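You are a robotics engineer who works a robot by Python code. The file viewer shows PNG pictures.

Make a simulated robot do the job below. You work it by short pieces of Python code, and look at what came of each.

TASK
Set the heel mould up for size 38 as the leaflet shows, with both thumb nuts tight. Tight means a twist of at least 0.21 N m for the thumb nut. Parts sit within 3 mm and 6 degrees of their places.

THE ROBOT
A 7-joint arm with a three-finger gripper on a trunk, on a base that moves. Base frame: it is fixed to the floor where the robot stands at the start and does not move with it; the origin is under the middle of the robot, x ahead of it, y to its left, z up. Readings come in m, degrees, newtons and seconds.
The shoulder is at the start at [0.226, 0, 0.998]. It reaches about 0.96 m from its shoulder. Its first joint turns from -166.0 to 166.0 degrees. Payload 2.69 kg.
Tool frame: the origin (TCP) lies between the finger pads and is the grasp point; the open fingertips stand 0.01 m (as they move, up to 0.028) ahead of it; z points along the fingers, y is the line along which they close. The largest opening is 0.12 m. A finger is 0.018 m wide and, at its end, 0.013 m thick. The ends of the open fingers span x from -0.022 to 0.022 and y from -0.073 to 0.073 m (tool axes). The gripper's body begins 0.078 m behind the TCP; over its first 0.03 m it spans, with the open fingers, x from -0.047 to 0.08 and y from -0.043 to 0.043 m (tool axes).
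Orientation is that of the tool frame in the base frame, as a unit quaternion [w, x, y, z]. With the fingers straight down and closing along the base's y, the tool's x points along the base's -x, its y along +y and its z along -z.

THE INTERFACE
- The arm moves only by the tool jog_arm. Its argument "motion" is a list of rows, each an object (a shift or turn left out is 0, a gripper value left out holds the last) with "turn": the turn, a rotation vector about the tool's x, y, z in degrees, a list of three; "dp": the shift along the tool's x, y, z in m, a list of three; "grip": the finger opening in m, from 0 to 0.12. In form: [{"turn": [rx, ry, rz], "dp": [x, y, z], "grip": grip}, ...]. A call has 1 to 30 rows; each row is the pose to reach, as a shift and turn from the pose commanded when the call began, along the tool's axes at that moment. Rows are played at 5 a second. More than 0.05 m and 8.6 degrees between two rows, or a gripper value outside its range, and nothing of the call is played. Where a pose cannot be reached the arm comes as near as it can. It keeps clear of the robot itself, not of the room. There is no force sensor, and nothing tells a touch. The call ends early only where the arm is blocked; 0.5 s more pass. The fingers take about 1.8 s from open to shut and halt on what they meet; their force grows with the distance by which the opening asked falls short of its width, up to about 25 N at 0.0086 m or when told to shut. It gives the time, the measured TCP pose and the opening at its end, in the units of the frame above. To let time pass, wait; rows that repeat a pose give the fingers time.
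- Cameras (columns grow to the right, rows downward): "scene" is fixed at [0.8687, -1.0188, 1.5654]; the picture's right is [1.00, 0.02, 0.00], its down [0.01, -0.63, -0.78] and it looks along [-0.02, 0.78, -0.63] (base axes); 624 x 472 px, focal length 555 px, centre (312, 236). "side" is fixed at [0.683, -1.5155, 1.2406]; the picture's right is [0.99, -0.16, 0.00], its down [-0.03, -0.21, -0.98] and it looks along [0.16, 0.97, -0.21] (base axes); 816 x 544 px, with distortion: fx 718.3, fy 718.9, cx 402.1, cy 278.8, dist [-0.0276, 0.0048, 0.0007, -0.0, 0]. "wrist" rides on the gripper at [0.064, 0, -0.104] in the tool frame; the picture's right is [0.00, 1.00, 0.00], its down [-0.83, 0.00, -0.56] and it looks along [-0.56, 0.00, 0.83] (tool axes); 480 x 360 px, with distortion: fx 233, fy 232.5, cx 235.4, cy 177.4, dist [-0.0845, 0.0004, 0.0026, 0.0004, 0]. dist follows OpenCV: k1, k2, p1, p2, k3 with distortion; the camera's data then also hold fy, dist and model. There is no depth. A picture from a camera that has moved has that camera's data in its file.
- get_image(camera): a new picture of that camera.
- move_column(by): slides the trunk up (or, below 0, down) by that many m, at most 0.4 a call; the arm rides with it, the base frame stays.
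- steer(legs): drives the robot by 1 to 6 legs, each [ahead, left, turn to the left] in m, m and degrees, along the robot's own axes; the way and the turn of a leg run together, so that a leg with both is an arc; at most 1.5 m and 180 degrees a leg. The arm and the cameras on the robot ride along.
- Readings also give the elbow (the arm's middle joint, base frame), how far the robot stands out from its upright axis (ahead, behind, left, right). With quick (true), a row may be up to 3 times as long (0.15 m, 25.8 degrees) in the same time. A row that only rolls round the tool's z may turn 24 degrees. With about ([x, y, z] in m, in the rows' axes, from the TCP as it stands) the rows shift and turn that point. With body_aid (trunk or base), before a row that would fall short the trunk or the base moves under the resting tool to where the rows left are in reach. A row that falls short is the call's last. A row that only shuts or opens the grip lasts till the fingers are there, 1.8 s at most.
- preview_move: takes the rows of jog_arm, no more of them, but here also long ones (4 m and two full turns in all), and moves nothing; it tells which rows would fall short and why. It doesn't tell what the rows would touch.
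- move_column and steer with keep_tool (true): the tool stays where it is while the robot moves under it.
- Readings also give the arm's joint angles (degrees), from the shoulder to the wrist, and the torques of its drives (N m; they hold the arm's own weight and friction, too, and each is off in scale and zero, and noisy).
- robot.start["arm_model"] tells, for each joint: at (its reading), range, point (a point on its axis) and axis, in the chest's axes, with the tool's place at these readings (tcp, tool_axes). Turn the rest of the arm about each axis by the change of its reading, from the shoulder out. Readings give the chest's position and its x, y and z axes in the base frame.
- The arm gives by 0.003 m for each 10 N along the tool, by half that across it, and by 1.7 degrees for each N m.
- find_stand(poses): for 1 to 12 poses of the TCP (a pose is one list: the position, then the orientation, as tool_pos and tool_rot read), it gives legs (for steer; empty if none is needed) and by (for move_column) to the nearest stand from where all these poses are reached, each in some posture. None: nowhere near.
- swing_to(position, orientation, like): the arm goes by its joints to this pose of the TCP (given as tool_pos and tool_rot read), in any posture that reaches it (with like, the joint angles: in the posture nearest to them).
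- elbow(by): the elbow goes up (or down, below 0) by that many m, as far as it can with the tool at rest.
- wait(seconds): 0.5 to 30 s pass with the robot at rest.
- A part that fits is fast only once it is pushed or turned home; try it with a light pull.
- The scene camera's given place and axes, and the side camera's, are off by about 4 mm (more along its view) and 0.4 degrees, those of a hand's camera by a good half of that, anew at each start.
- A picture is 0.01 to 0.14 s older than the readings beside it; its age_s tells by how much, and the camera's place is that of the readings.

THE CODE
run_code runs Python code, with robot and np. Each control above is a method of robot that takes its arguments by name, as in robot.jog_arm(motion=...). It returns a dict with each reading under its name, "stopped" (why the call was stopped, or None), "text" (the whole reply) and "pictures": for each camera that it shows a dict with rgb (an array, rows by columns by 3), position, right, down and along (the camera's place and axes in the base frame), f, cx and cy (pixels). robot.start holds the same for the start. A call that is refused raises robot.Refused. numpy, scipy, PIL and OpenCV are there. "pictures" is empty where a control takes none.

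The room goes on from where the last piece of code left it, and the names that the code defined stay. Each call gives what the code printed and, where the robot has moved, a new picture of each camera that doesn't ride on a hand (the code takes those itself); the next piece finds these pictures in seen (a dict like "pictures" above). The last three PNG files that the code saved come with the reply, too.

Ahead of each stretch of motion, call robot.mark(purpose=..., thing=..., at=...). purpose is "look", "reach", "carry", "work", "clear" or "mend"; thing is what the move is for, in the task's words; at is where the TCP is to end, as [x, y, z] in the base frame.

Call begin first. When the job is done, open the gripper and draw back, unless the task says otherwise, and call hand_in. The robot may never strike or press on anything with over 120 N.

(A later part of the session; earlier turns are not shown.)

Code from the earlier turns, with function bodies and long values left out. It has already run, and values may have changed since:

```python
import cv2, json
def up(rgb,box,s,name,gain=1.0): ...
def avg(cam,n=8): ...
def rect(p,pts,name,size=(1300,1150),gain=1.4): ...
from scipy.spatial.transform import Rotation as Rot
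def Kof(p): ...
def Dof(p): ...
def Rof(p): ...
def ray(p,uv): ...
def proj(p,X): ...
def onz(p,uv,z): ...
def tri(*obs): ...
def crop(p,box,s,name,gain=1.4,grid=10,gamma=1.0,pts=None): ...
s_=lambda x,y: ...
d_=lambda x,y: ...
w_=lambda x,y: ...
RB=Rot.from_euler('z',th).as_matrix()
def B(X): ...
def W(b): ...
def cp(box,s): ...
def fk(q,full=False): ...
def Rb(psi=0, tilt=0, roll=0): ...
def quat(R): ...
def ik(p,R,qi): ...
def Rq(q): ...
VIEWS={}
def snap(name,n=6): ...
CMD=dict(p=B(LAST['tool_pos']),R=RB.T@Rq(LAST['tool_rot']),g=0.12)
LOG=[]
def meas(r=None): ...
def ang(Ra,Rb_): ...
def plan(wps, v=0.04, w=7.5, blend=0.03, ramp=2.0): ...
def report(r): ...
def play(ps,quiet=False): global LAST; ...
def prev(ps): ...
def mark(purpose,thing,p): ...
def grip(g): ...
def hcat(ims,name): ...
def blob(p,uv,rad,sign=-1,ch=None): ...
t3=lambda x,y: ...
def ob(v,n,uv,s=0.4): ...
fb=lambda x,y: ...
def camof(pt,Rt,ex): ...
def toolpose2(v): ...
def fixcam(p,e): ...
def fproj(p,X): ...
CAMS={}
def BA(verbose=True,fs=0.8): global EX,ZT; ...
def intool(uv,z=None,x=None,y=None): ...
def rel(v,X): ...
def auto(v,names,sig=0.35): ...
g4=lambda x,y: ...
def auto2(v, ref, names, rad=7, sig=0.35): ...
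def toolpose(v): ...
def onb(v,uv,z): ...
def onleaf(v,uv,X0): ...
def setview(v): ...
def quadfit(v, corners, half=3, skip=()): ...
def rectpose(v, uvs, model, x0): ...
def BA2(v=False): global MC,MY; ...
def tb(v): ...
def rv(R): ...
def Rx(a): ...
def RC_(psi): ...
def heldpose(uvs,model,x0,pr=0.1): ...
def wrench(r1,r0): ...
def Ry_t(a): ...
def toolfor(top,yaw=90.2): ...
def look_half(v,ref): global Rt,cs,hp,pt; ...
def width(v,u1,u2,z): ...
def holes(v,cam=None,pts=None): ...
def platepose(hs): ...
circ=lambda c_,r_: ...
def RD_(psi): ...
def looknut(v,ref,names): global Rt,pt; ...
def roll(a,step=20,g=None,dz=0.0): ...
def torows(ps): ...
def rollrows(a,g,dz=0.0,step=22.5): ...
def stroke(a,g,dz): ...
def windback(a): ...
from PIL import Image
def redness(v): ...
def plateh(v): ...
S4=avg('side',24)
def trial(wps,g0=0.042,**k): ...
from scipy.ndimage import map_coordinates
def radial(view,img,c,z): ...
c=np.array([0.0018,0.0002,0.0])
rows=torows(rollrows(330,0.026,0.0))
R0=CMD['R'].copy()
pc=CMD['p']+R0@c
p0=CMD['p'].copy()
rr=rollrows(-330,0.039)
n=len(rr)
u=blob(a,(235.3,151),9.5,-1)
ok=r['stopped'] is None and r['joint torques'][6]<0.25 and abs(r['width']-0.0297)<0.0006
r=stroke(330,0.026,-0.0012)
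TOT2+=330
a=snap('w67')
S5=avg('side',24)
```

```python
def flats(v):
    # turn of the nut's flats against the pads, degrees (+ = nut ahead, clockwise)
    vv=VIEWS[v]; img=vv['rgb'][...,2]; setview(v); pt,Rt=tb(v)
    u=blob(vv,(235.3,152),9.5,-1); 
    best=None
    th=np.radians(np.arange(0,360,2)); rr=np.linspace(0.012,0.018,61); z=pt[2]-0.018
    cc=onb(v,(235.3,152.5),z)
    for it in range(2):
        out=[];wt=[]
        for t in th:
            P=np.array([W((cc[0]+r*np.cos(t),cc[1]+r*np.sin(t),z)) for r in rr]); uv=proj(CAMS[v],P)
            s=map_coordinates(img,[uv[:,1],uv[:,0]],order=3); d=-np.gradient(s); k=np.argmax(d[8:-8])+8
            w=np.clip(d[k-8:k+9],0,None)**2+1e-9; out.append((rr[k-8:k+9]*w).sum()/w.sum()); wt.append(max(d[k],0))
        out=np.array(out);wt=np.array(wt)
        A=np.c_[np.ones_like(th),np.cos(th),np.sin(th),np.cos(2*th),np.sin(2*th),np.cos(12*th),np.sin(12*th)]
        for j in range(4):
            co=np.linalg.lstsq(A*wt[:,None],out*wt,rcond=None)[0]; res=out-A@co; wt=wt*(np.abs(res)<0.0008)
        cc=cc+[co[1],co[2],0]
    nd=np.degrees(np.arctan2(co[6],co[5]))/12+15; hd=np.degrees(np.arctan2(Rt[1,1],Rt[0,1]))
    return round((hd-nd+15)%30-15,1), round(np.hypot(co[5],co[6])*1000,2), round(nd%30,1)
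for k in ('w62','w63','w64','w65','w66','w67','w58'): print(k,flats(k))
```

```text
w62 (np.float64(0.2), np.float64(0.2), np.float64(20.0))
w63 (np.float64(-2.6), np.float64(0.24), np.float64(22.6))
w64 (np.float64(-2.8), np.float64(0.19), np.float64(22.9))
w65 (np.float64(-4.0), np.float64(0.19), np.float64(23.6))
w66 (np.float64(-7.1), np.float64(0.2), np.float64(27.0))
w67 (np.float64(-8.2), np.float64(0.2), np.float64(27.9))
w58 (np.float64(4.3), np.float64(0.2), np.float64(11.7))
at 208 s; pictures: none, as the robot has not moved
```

```python
mark('work','right thumb nut',CMD['p']+[0,0,-0.0005])
windback(308)
used=0
for i,seg in enumerate((140,35,35,35,30,30)):
    r=stroke(seg,0.025,-0.0004 if i==0 else 0.0); TOT2+=seg; used+=seg
    nm='w68_%d'%TOT2; a=snap(nm)
    print('>>',TOT2,r['joint torques'][6],r['width'],flats(nm))
    if r['joint torques'][6]>0.25 or r['stopped'] or r['width']>0.0304: break
S6=avg('side',16)
hcat([crop(VIEWS[k],(195,105,275,185),6,None,1.6) for k in ('w67',nm)],'a.png')
hcat([crop(S5,(245,275,345,345),7,None,2.0),crop(S6,(245,275,345,345),7,None,2.0)],'b.png')
```

```text
t 211.8 stop None pos [ 0.0013 -0.0844  0.9291] err mm [-0.5  0.1  0.1] rot err [ 0.06 -0.16 -0.05] w 0.0386 
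  q [-94.8, 111.4, 62.3, 140.2, 55.6, 89.7, -137.9] tau [0.1, 10.45, -6.04, -4.87, 0.05, -0.04, 0.09] chest z 0.9975
t 214.5 stop None pos [ 0.0026 -0.0846  0.9282] err mm [ 0.9 -0.  -0.4] rot err [0.17 0.09 0.15] w 0.03 
  q [-88.8, 101.1, 59.8, 140.1, 59.3, 99.8, -4.2] tau [1.44, 11.33, -6.39, -2.98, -0.54, -0.31, 0.11] chest z 0.9971
>> 1460 0.11 0.03 (np.float64(-10.7), np.float64(0.24), np.float64(18.9))
t 215.5 stop None pos [ 0.0018 -0.0845  0.9274] err mm [ 0.   0.1 -1.2] rot err [ 0.16 -0.1  -0.12] w 0.03 
  q [-89.3, 102.1, 59.9, 140.2, 58.9, 98.8, 31.5] tau [0.59, 10.6, -6.04, -4.26, 0.17, 0.03, 0.24] chest z 0.9979
>> 1495 0.24 0.03 (np.float64(-0.6), np.float64(0.2), np.float64(3.5))
t 216.4 stop None pos [ 0.0021 -0.0841  0.9273] err mm [ 0.3  0.5 -1.3] rot err [ 0.02 -0.14 -0.01] w 0.03 
  q [-89.3, 101.8, 59.8, 140.2, 59.1, 99.0, 66.3] tau [1.07, 10.92, -5.87, -3.66, -0.07, 0.2, 0.25] chest z 0.9983
>> 1530 0.25 0.03 (np.float64(-1.8), np.float64(0.3), np.float64(29.8))
t 217.1 stop None pos [ 0.002  -0.0843  0.9273] err mm [ 0.2  0.3 -1.3] rot err [-0.13  0.01 -0.02] w 0.03 
  q [-89.0, 101.3, 59.7, 140.1, 59.1, 99.4, 101.0] tau [0.72, 10.8, -6.04, -3.44, 0.0, 0.25, 0.23] chest z 0.9981
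>> 1565 0.23 0.03 (np.float64(7.3), np.float64(0.37), np.float64(15.8))
t 218.0 stop None pos [ 0.0017 -0.0844  0.9271] err mm [-0.1  0.1 -1.5] rot err [-0.12  0.07  0.12] w 0.03 
  q [-89.2, 101.3, 60.4, 140.5, 59.6, 98.9, 131.1] tau [0.76, 10.89, -6.3, -4.2, 0.08, 0.12, 0.23] chest z 1.0015
>> 1595 0.23 0.03 (np.float64(-14.4), np.float64(0.34), np.float64(7.4))
t 218.8 stop None pos [ 0.0016 -0.0844  0.9271] err mm [-0.2  0.2 -1.5] rot err [-0.15  0.03  0.08] w 0.03 
  q [-87.2, 98.1, 59.1, 140.3, 60.3, 102.3, 159.2] tau [0.92, 12.3, -6.29, -3.37, 0.4, 0.29, 0.13] chest z 0.9997
>> 1625 0.13 0.03 (np.float64(-13.4), np.float64(0.21), np.float64(6.5))
at 219 s; pictures: scene, side, a.png, b.png
```

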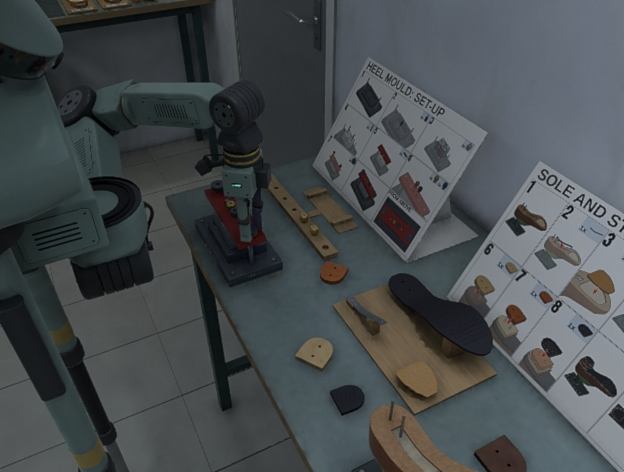

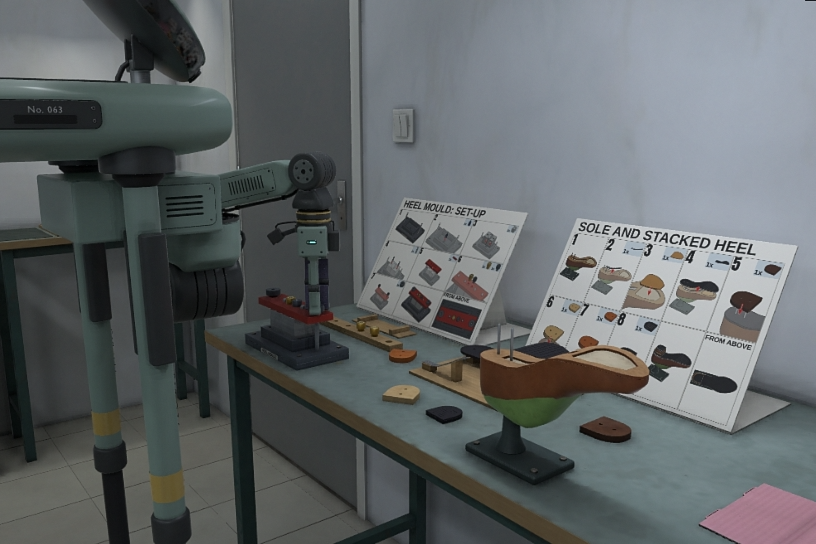

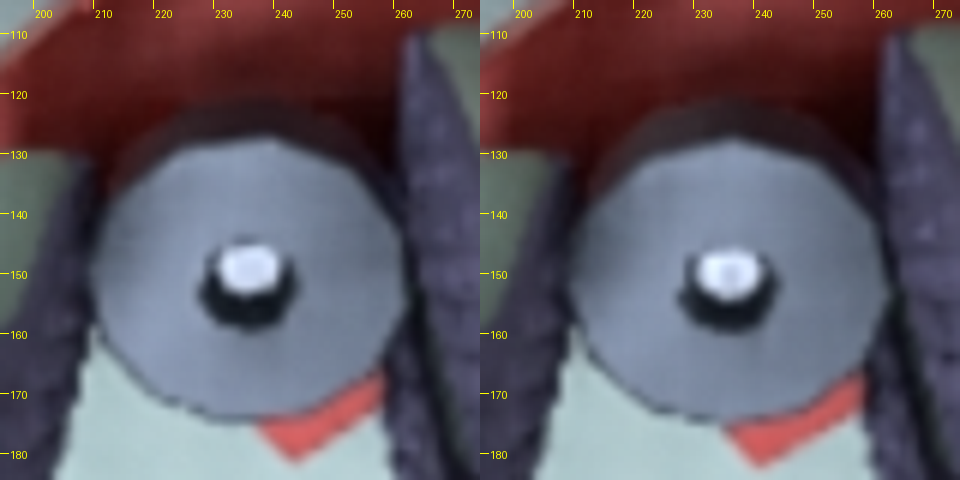

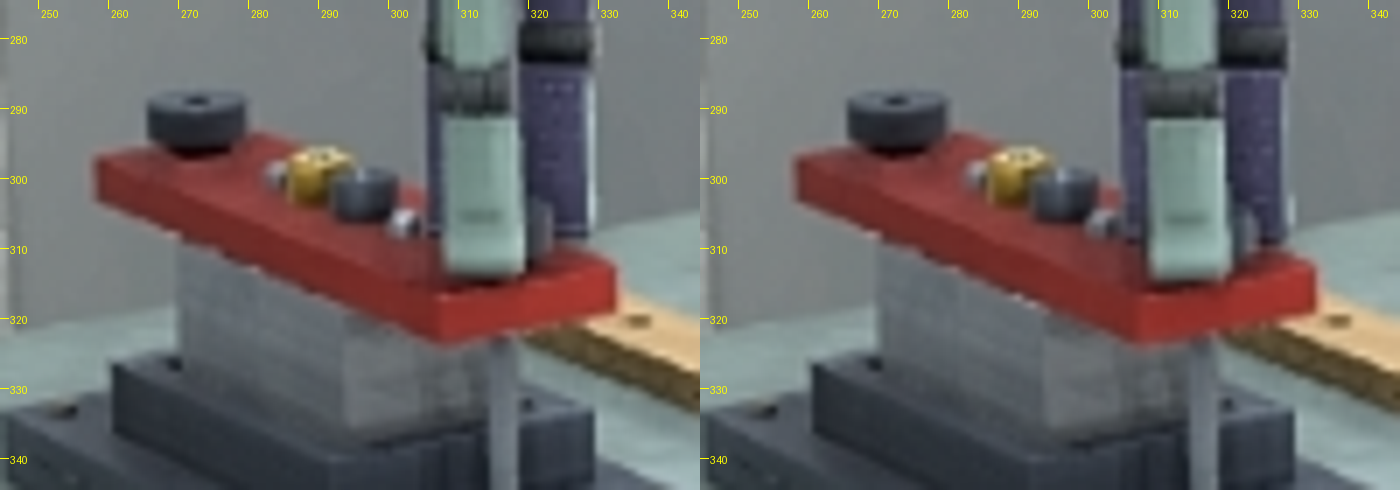

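```python
ks=['w67']+['w68_%d'%t for t in (1460,1495,1530,1565,1595,1625)]
def rect(v,cc,z,half=0.022,n=360):
    xs=np.linspace(half,-half,n); X,Y=np.meshgrid(xs,xs,indexing='ij')
    P=np.c_[cc[0]+X.ravel(),cc[1]+Y.ravel(),np.full(X.size,z)]
    Wp=(np.array(W((0,0,0)))[None]+P@RB.T)
    uv=proj(CAMS[v],Wp).reshape(n,n,2).astype(np.float32)
    im=cv2.remap(VIEWS[v]['rgb'].astype(np.float32),uv[...,0],uv[...,1],cv2.INTER_CUBIC)
    return Image.fromarray(np.clip(im*1.5,0,255).astype(np.uint8))
ims=[rect(k,(0.002,-0.0838),0.911) for k in ks]
hcat(ims[:4],'a.png'); hcat(ims[4:],'b.png')
hcat([crop(VIEWS[k],(165,85,305,225),3,None,1.4) for k in ks[1:5]],'c.png')
```

```text
at 219 s; pictures: a.png, b.png, c.png
```

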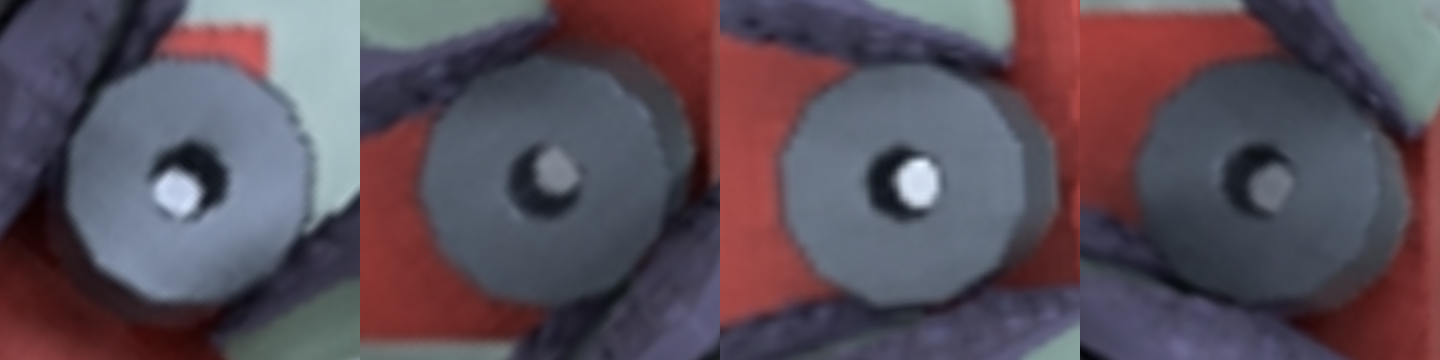

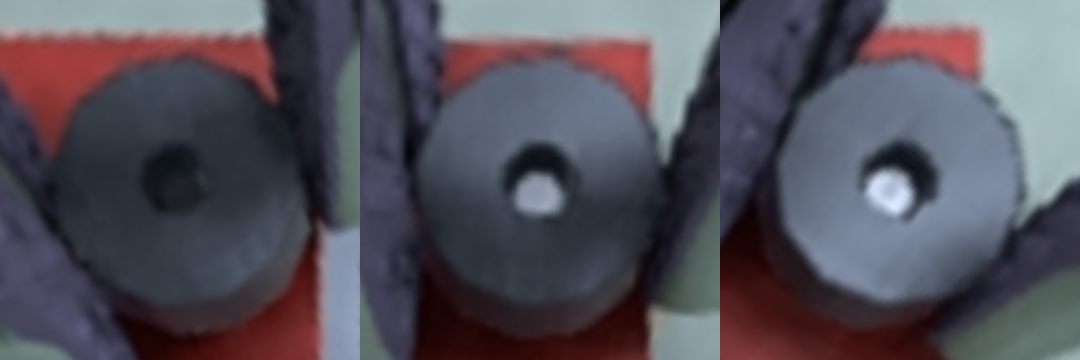

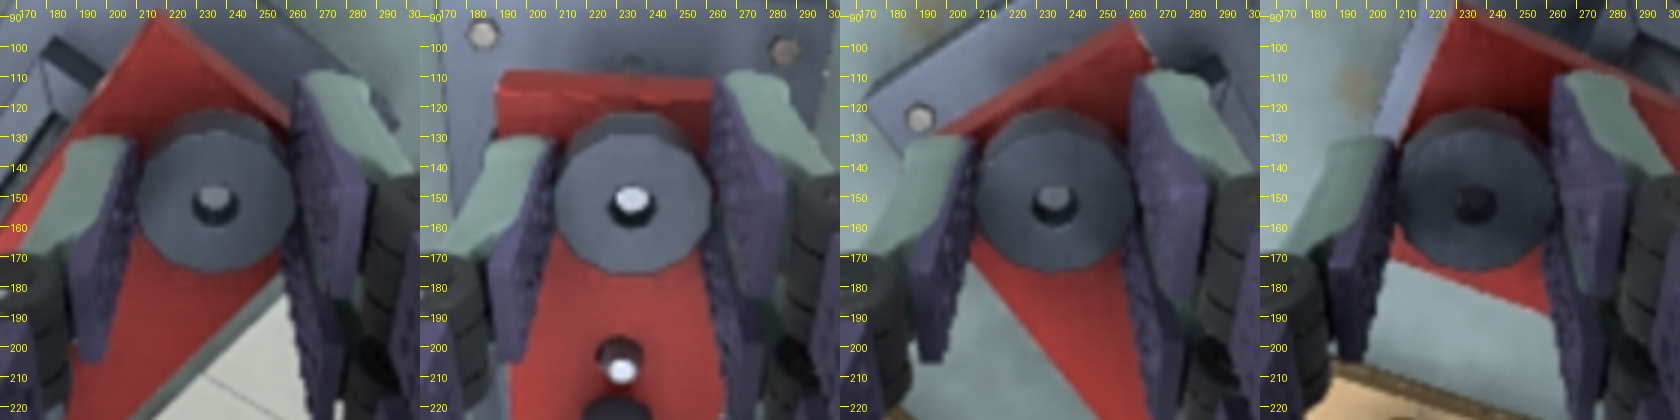

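```python
mark('work','right thumb nut',CMD['p'])
r=windback(193); print('free',r['joint torques'][6])
def tq(n=6):
    out=[]
    for i in range(n):
        r=robot.get_image(camera='wrist'); out.append((r.get('time'),r['joint torques'][6]) if 'joint torques' in r else None)
    return out
def twist(a,g=0.0,step=8):
    first=[(CMD['p'].copy(),CMD['R'],g)] if abs(g-CMD['g'])>1e-6 else []
    n=int(np.ceil(abs(a)/step))
    return play(first+[(CMD['p'].copy(),CMD['R']@Rot.from_euler('z',a*(i+1)/n,degrees=True).as_matrix(),g) for i in range(n)])
a=snap('w69'); print(flats('w69'))
r=twist(20)
print(tq())
a=snap('w70'); print(flats('w70'),r['width'])
hcat([crop(VIEWS[k],(165,85,305,225),5,None,1.4) for k in ('w69','w70')],'a.png')
```

```text
t 221.6 stop None pos [ 0.0022 -0.0842  0.9269] err mm [ 0.4  0.3 -1.7] rot err [-0.06  0.2   0.04] w 0.0393 
  q [-94.3, 110.9, 62.4, 140.0, 55.7, 90.3, -26.1] tau [-0.1, 10.51, -5.96, -5.0, 0.0, -0.07, 0.09] chest z 0.9973
free 0.09
(np.float64(2.4), np.float64(0.25), np.float64(3.7))
t 223.2 stop None pos [ 0.0029 -0.0853  0.9268] err mm [ 1.2 -0.8 -1.8] rot err [-0.02  0.23  0.74] w 0.0299 
  q [-91.8, 106.5, 61.4, 140.0, 57.4, 94.5, -9.4] tau [0.82, 10.74, -6.43, -4.34, 0.25, 0.06, 0.35] chest z 0.9973
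[None, None, None, None, None, None]
(np.float64(-0.6), np.float64(0.19), np.float64(17.2)) 0.0299
at 223 s; pictures: scene, side, a.png
```

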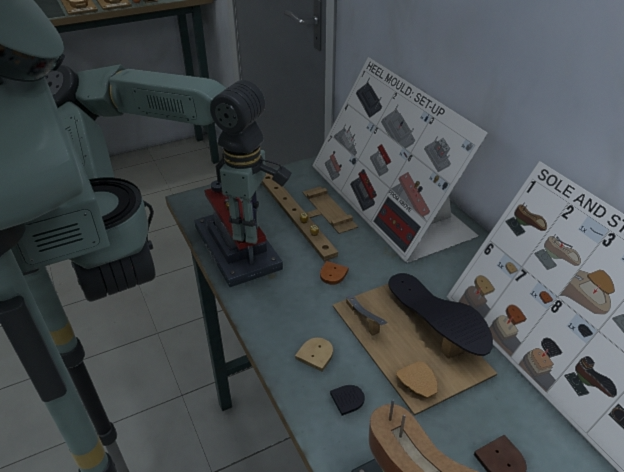

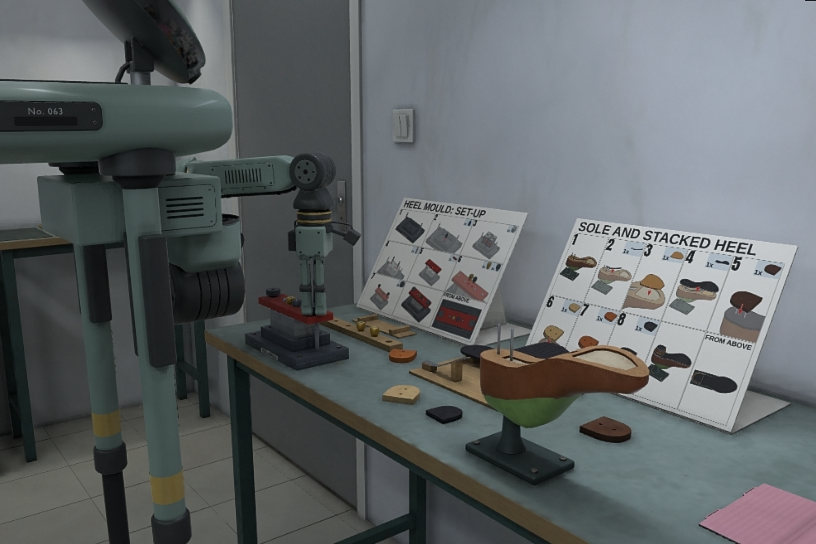

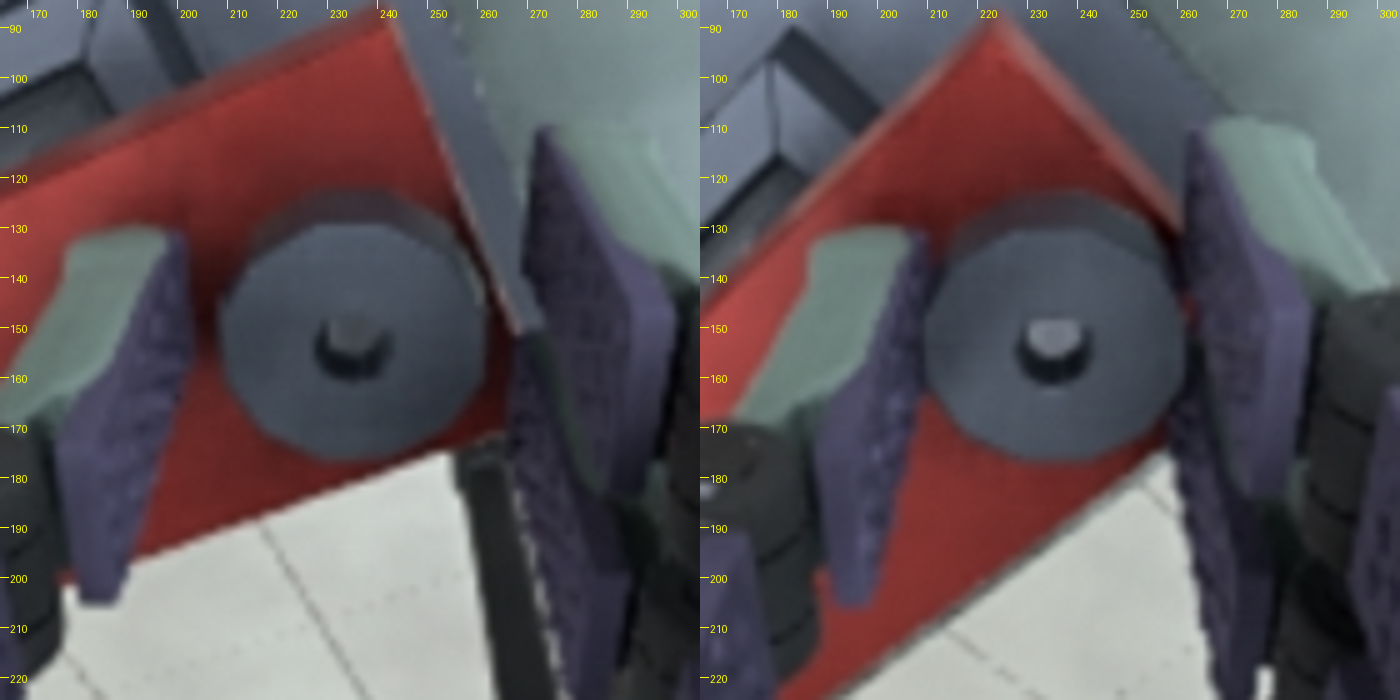

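```python
HIST=[]
for i in range(3):
    r=twist(16)
    nm='w71_%d'%i; a=snap(nm); f=flats(nm); HIST.append((r['joint torques'][6],f))
    print('>>',r['joint torques'][6],f,r['width'])
    if r['joint torques'][6]>0.52 or r['stopped'] or f[0]<-9 or f[0]>4: break
hcat([crop(VIEWS[k],(165,85,305,225),5,None,1.4) for k in ('w70',nm)],'a.png')
```

```text
t 224.0 stop None pos [ 0.0028 -0.0854  0.9267] err mm [ 1.  -0.9 -1.9] rot err [0.02 0.08 0.59] w 0.0299 
  q [-89.7, 103.1, 60.5, 140.1, 58.6, 97.8, 4.3] tau [1.01, 10.58, -6.26, -3.91, 0.25, 0.16, 0.52] chest z 0.9973
>> 0.52 (np.float64(-0.8), np.float64(0.21), np.float64(1.5)) 0.0299
t 225.3 stop None pos [ 0.0028 -0.0854  0.9268] err mm [ 1.  -0.8 -1.8] rot err [0.21 0.23 0.26] w 0.0299 
  q [-89.4, 102.8, 59.9, 139.9, 58.4, 98.5, 20.4] tau [0.19, 11.75, -8.04, -5.3, 0.08, -0.05, 0.17] chest z 0.9954
>> 0.17 (np.float64(-5.0), np.float64(0.17), np.float64(19.3)) 0.0299
t 226.1 stop None pos [ 0.0023 -0.084   0.928 ] err mm [ 0.5  0.5 -0.6] rot err [ 0.06 -0.16  0.1 ] w 0.0299 
  q [-89.6, 102.4, 59.8, 140.0, 58.7, 98.6, 36.5] tau [0.02, 11.27, -6.49, -4.2, -0.1, 0.7, 0.31] chest z 0.9968
>> 0.31 (np.float64(9.5), np.float64(0.24), np.float64(18.7)) 0.0299
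at 226 s; pictures: scene, side, a.png
```

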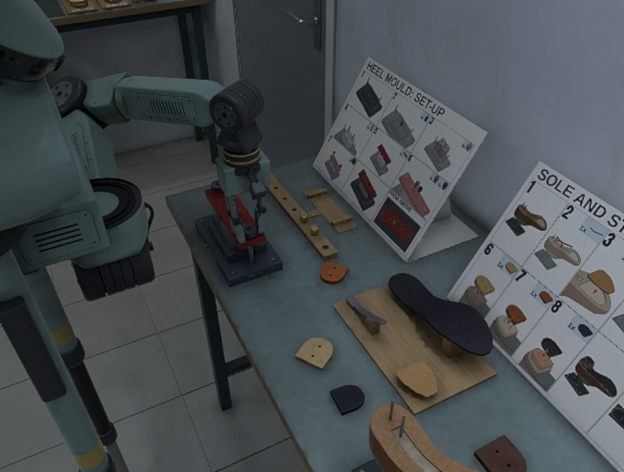

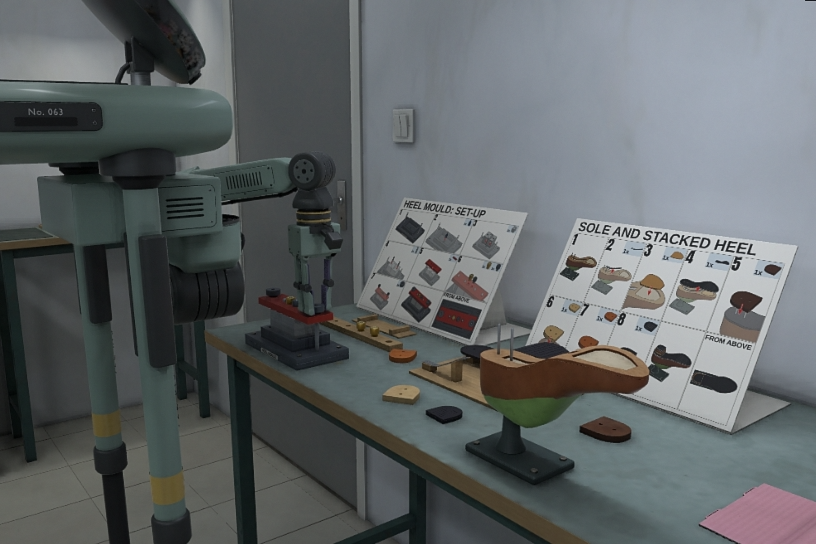

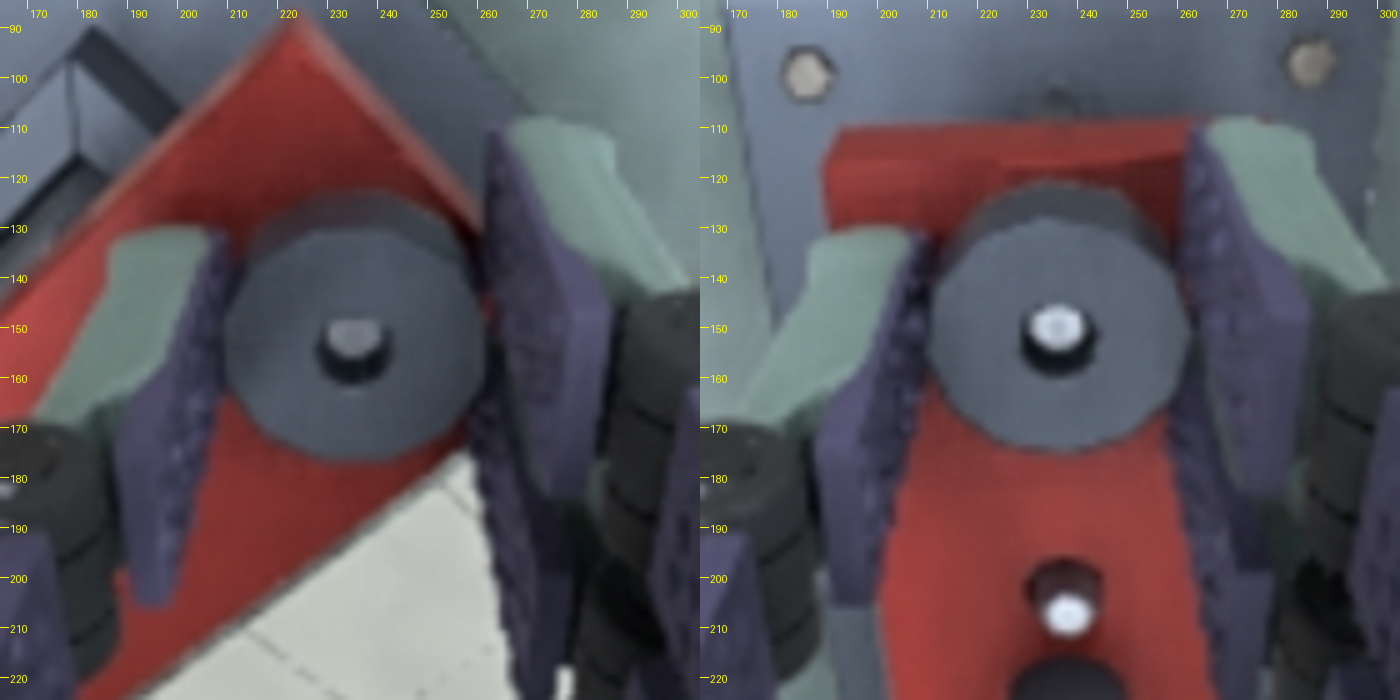

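```python
p0=CMD['p'].copy(); pl=np.array([0.001,0.0878,0.9287]); Rg=RD_(161.7)
ps=trial([(p0+[0,0,0.03],None,0.041,0.02),(pl+[0,0,0.03],Rg,None,0.04),(pl,None,0.040,0.015)],g0=0.041,blend=0.013)
t=robot.preview_move(motion=torows(ps))['text']; print(len(ps),t)
if 'every row' in t:
    mark('reach','left thumb nut',pl)
    r=play(ps)
    a=snap('w72'); print(flats('w72'))
    crop(a,(115,45,355,265),4,'a.png',1.3)
```

```text
17 every row is in reach
t 230.0 stop None pos [0.0002 0.0882 0.9302] err mm [-0.8  0.4  1.5] rot err [-0.1  -0.17 -0.03] w 0.0408 
  q [-111.4, 107.5, 70.0, 126.1, 64.0, 94.8, 0.5] tau [0.01, 11.97, -7.82, -3.28, 0.07, -0.03, 0.16] chest z 0.9975
(np.float64(-1.4), np.float64(0.21), np.float64(13.1))
at 230 s; pictures: scene, side, a.png
```

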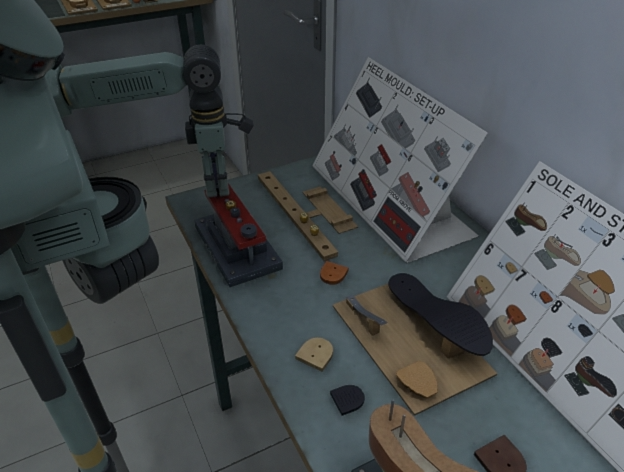

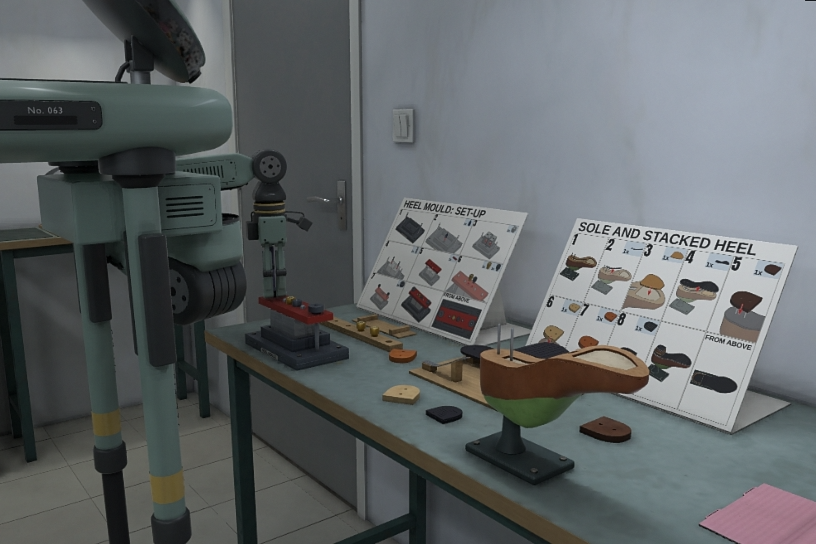

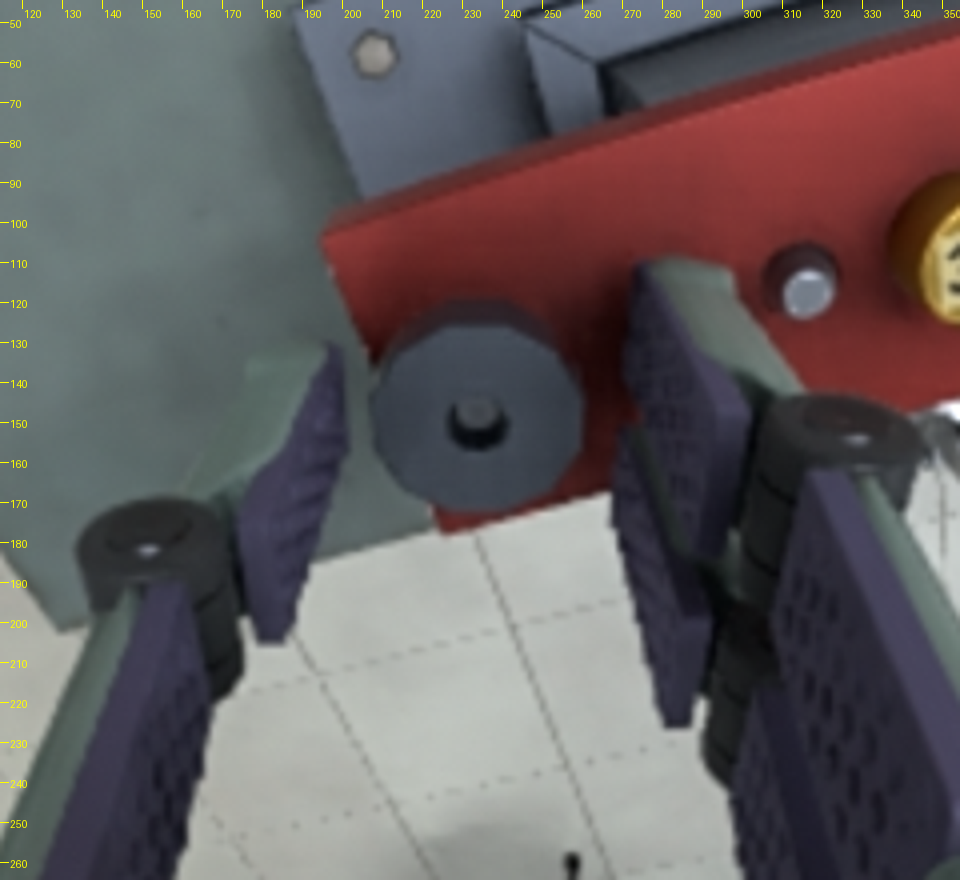

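```python
pl=np.array([0.0015,0.0882,0.9274])
mark('work','left thumb nut',pl)
r=play([(pl,CMD['R'],0.036),(pl,CMD['R'],0.0)]+[(pl,CMD['R']@Rot.from_euler('z',8*(i+1),degrees=True).as_matrix(),0.0) for i in range(4)])
a=snap('w73'); f=flats('w73'); print('>>',r['joint torques'][6],f,r['width'])
nm='w73'
for i in range(5):
    if r['joint torques'][6]>=0.48 or r['stopped'] or abs(f[0])>6: break
    r=twist(16)
    nm='w74_%d'%i; a=snap(nm); f=flats(nm)
    print('>>',r['joint torques'][6],f,r['width'])
hcat([crop(VIEWS[k],(165,85,305,225),5,None,1.4) for k in ('w73',nm)],'a.png')
```

```text
t 232.0 stop None pos [0.0024 0.0883 0.928 ] err mm [0.9 0.1 0.6] rot err [-0.06 -0.02  0.42] w 0.0297 
  q [-109.1, 102.2, 68.0, 125.9, 66.8, 99.8, 29.5] tau [0.35, 12.71, -7.59, -3.45, 0.39, 0.44, 0.34] chest z 0.9975
>> 0.34 (np.float64(7.2), np.float64(0.2), np.float64(3.0)) 0.0297
at 232 s; pictures: scene, side, a.png
```

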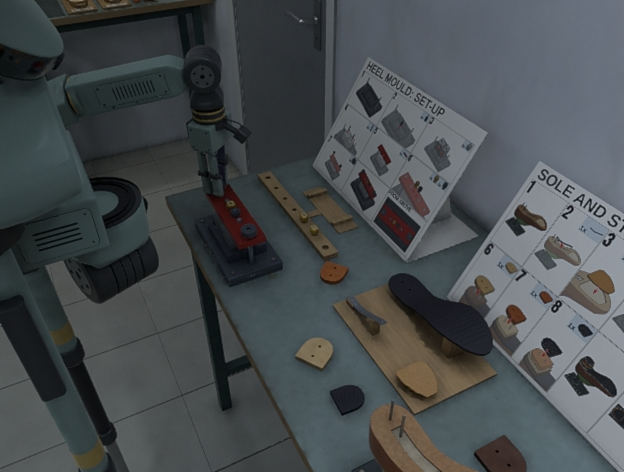

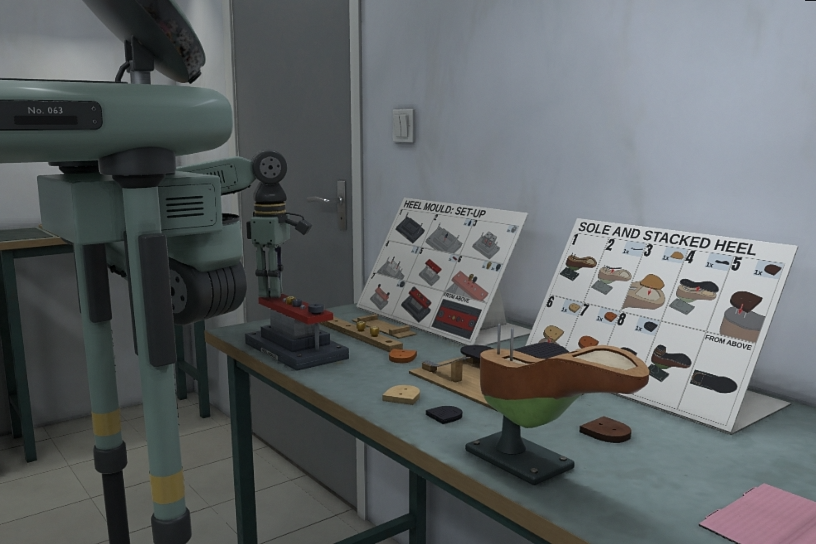

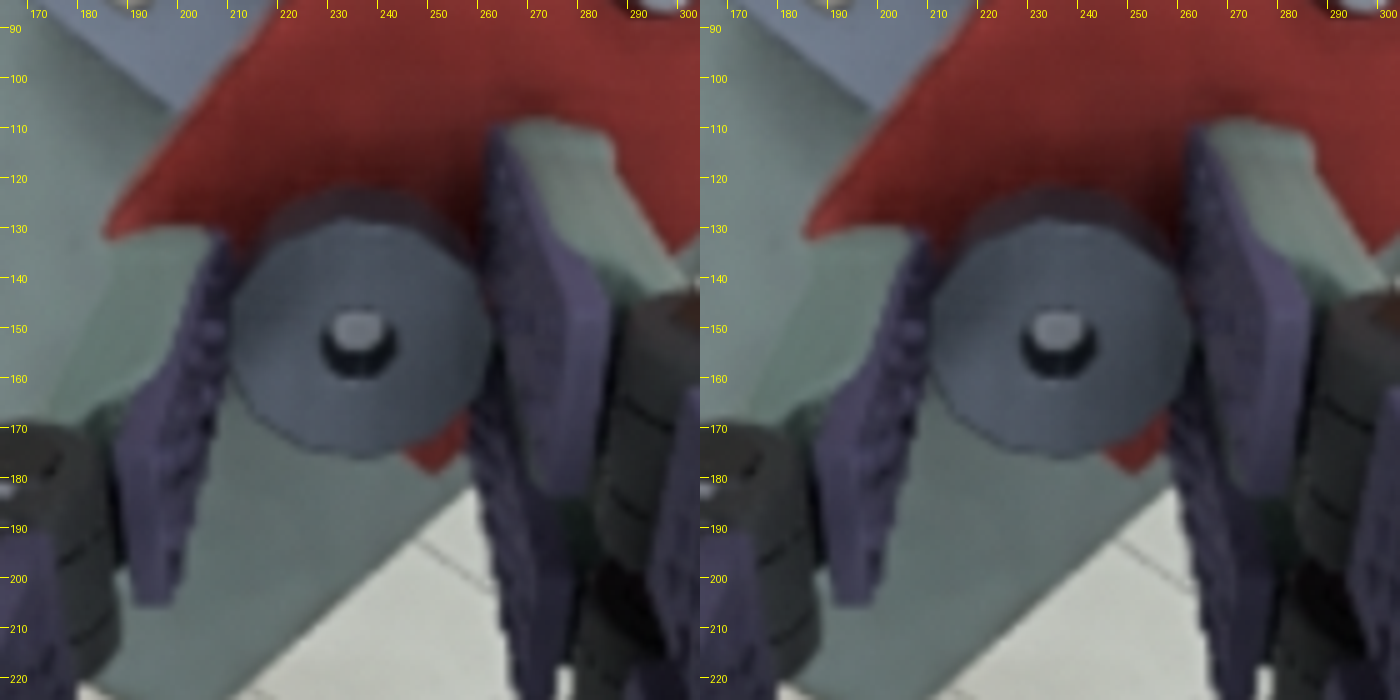

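```python
for i,seg in enumerate((10,8,8,8)):
    r=twist(seg,step=5)
    nm='w75_%d'%i; a=snap(nm); f=flats(nm)
    print('>>',r['joint torques'][6],f,r['width'])
    if r['joint torques'][6]>=0.48 or r['stopped'] or f[0]<-6: break
hcat([crop(VIEWS[k],(165,85,305,225),5,None,1.4) for k in ('w73',nm)],'a.png')
```

```text
t 232.7 stop None pos [0.0024 0.088  0.928 ] err mm [ 0.9 -0.2  0.6] rot err [-0.38 -0.17  0.05] w 0.0297 
  q [-109.8, 103.5, 68.7, 125.9, 66.0, 98.2, 40.6] tau [-0.14, 12.92, -7.75, -4.04, 1.0, 0.63, 0.38] chest z 0.9994
>> 0.38 (np.float64(4.5), np.float64(0.2), np.float64(25.3)) 0.0297
t 233.6 stop None pos [0.0019 0.0883 0.928 ] err mm [0.4 0.1 0.6] rot err [-0.06  0.01  0.58] w 0.0297 
  q [-109.2, 102.4, 68.2, 125.9, 66.7, 99.5, 47.6] tau [-0.57, 12.84, -8.0, -3.4, 0.99, 0.05, 0.42] chest z 0.9994
>> 0.42 (np.float64(0.8), np.float64(0.22), np.float64(21.5)) 0.0297
t 234.3 stop None pos [0.002  0.0882 0.928 ] err mm [0.5 0.  0.6] rot err [-0.06  0.02  0.71] w 0.0297 
  q [-109.6, 103.6, 68.3, 125.7, 66.0, 98.8, 55.9] tau [0.15, 13.3, -7.87, -3.64, 1.07, -0.14, 0.4] chest z 0.997
>> 0.4 (np.float64(0.2), np.float64(0.21), np.float64(14.1)) 0.0297
t 235.1 stop None pos [0.0019 0.0883 0.928 ] err mm [0.4 0.1 0.6] rot err [-0.15 -0.03  0.41] w 0.0297 
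  q [-109.1, 102.1, 67.7, 125.7, 66.5, 100.1, 63.7] tau [-0.38, 12.97, -7.68, -3.76, 0.84, 0.85, 0.43] chest z 0.9971
>> 0.43 (np.float64(0.1), np.float64(0.22), np.float64(6.0)) 0.0297
at 235 s; pictures: scene, side, a.png
```

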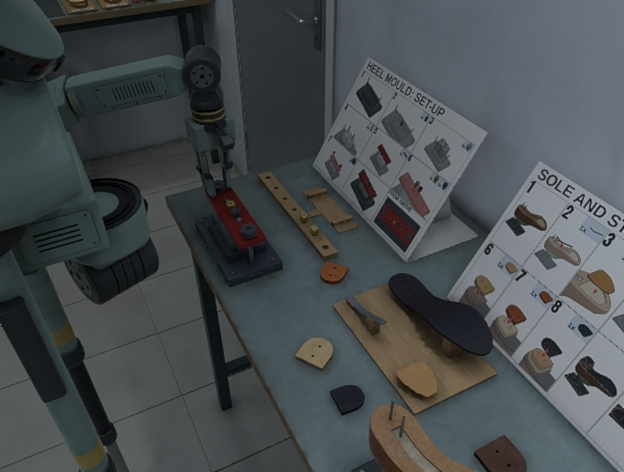

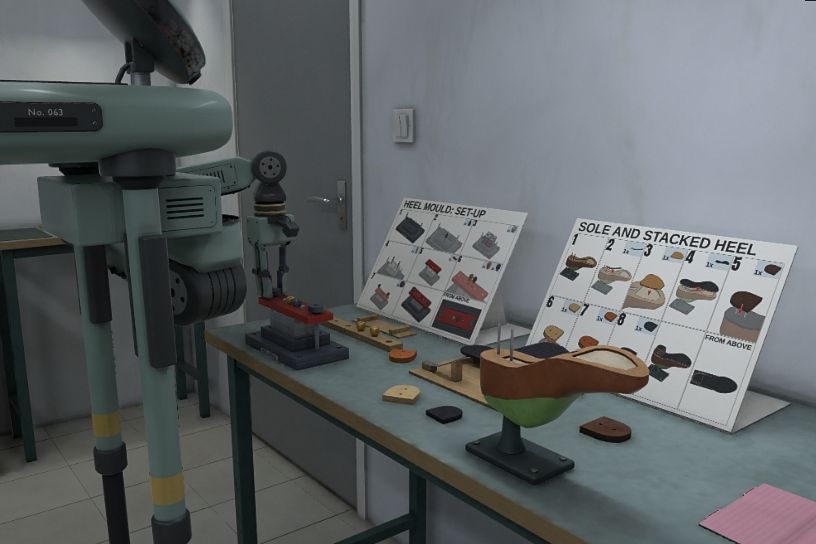

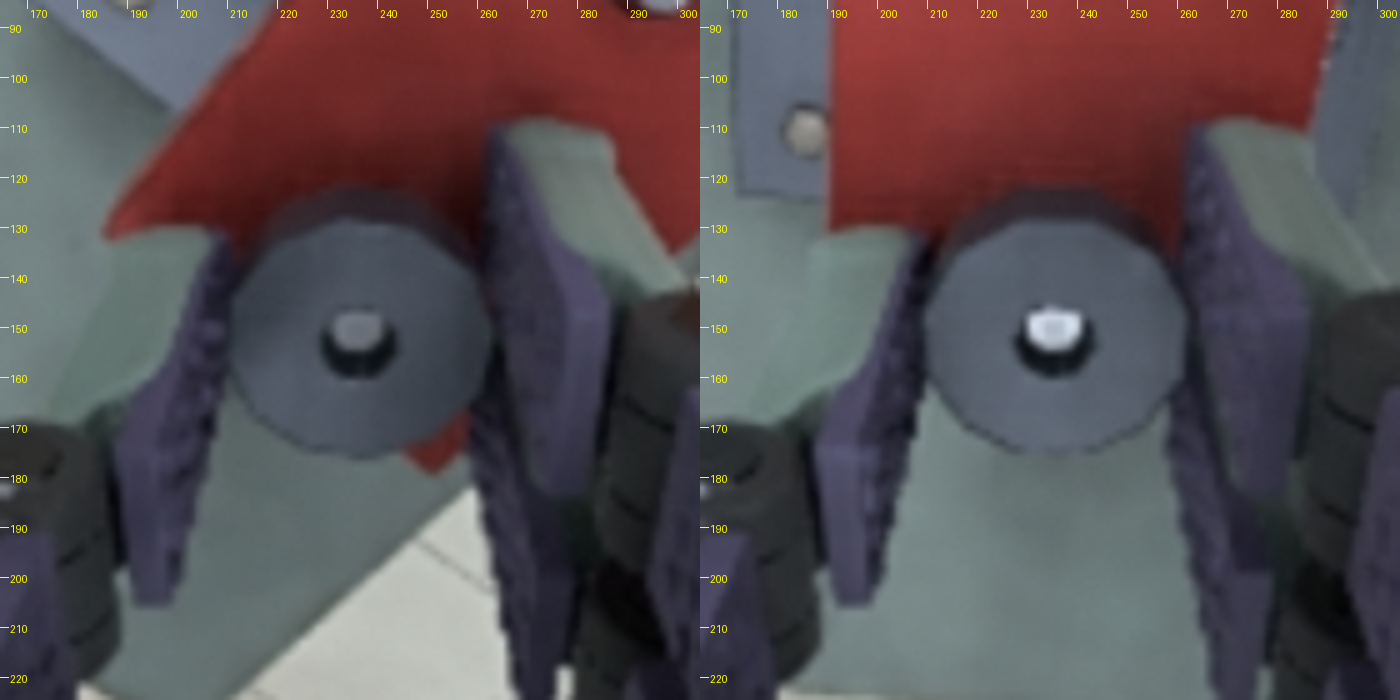

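```python
for i,seg in enumerate((16,12,12)):
    r=twist(seg,step=6)
    nm='w76_%d'%i; a=snap(nm); f=flats(nm)
    print('>>',r['joint torques'][6],f,r['width'])
    if r['joint torques'][6]>=0.49 or r['stopped'] or abs(f[0])>4: break
S7=avg('side',16)
hcat([crop(S6,(245,275,345,345),7,None,2.0),crop(S7,(245,275,345,345),7,None,2.0)],'b.png')
```

```text
t 236.0 stop None pos [0.002  0.0882 0.928 ] err mm [0.5 0.  0.6] rot err [ 0.05 -0.15  0.33] w 0.0297 
  q [-109.2, 102.6, 68.0, 125.9, 66.5, 99.6, 79.9] tau [0.37, 12.8, -7.59, -3.86, 0.74, 0.08, 0.16] chest z 0.9973
>> 0.16 (np.float64(-2.4), np.float64(0.18), np.float64(22.4)) 0.0297
t 236.8 stop None pos [0.0024 0.0881 0.9279] err mm [ 0.9 -0.1  0.5] rot err [-0.05  0.07  0.26] w 0.0297 
  q [-109.9, 104.2, 68.9, 125.9, 65.8, 97.8, 92.6] tau [0.6, 12.59, -7.83, -3.35, 0.36, 0.23, 0.35] chest z 0.9985
>> 0.35 (np.float64(-14.6), np.float64(0.19), np.float64(22.5)) 0.0297
at 237 s; pictures: scene, side, b.png
```

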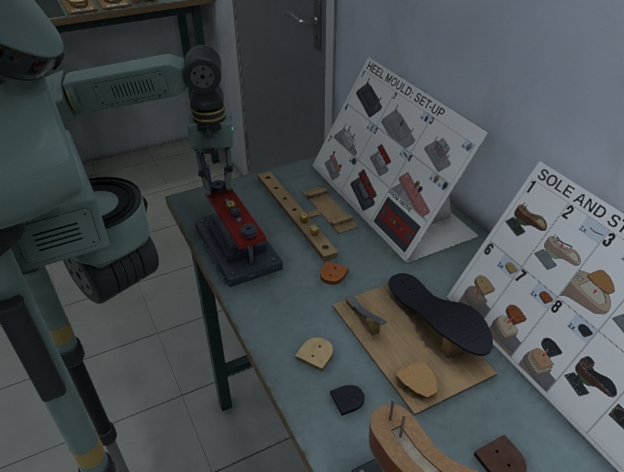

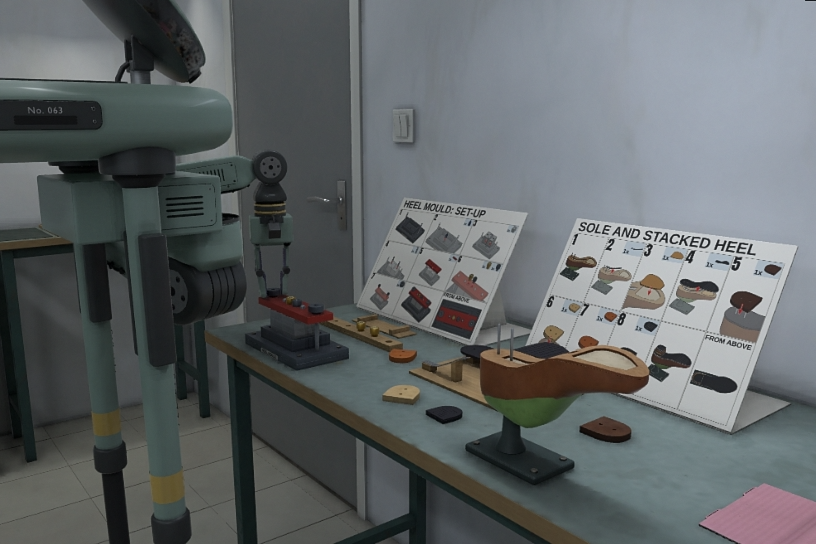

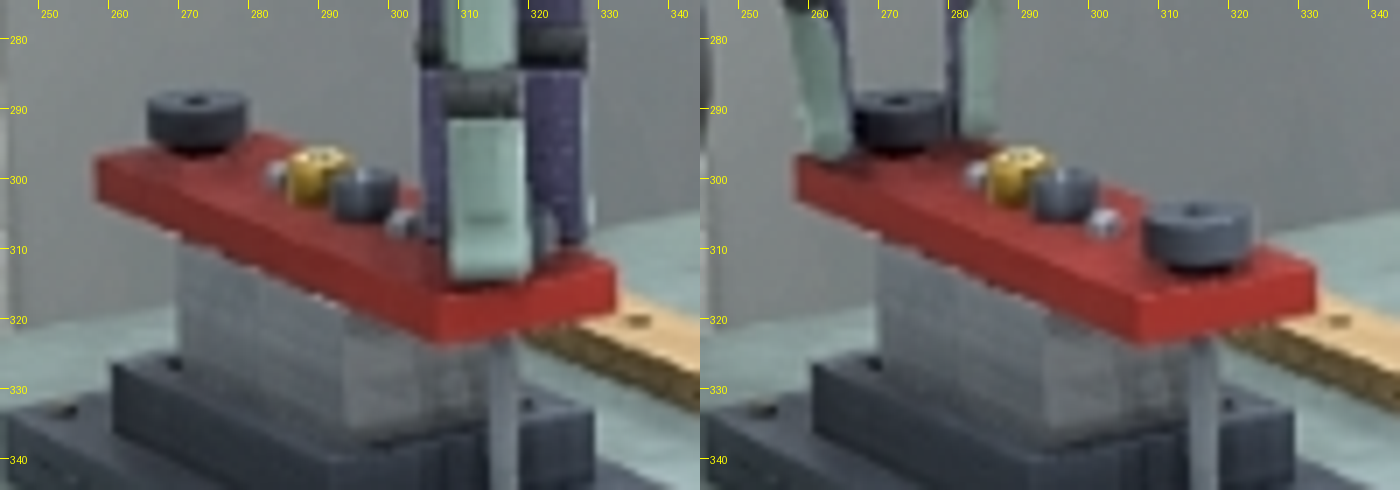

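```python
p0=CMD['p'].copy(); pe=np.array([0.0,0.085,1.04])
ps=trial([(p0+[0,0,0.035],None,0.046,0.02),(pe,RD_(15),0.08,0.03)],g0=0.042,blend=0.015)
t=robot.preview_move(motion=torows(ps))['text']; print(len(ps),t)
if 'every row' in t:
    mark('clear','left thumb nut',pe)
    r=play(ps)
    a=snap('w77',10); setview('w77')
    crop(a,(0,0,480,360),3,'a.png',1.2)
    S8=avg('side',24); C8=avg('scene',24)
    hcat([crop(S4,(240,275,355,370),6,None,2.2),crop(S8,(240,275,355,370),6,None,2.2)],'b.png')
    print(plateh(S4),plateh(S8))
```

```text
12 every row is in reach
t 241.0 stop None pos [-0.0007  0.0856  1.0392] err mm [-0.7  0.6 -0.8] rot err [-0.15 -0.2   0.23] w 0.08 
  q [-107.3, 109.9, 56.6, 115.2, 55.9, 108.6, 146.0] tau [0.24, 12.35, -6.97, -3.82, 0.16, 0.02, 0.08] chest z 0.9995
(np.float64(310.0079468454264), np.float64(323.64987609482665)) (np.float64(311.45179984168396), np.float64(323.81044634264657))
at 241 s; pictures: scene, side, a.png, b.png
```

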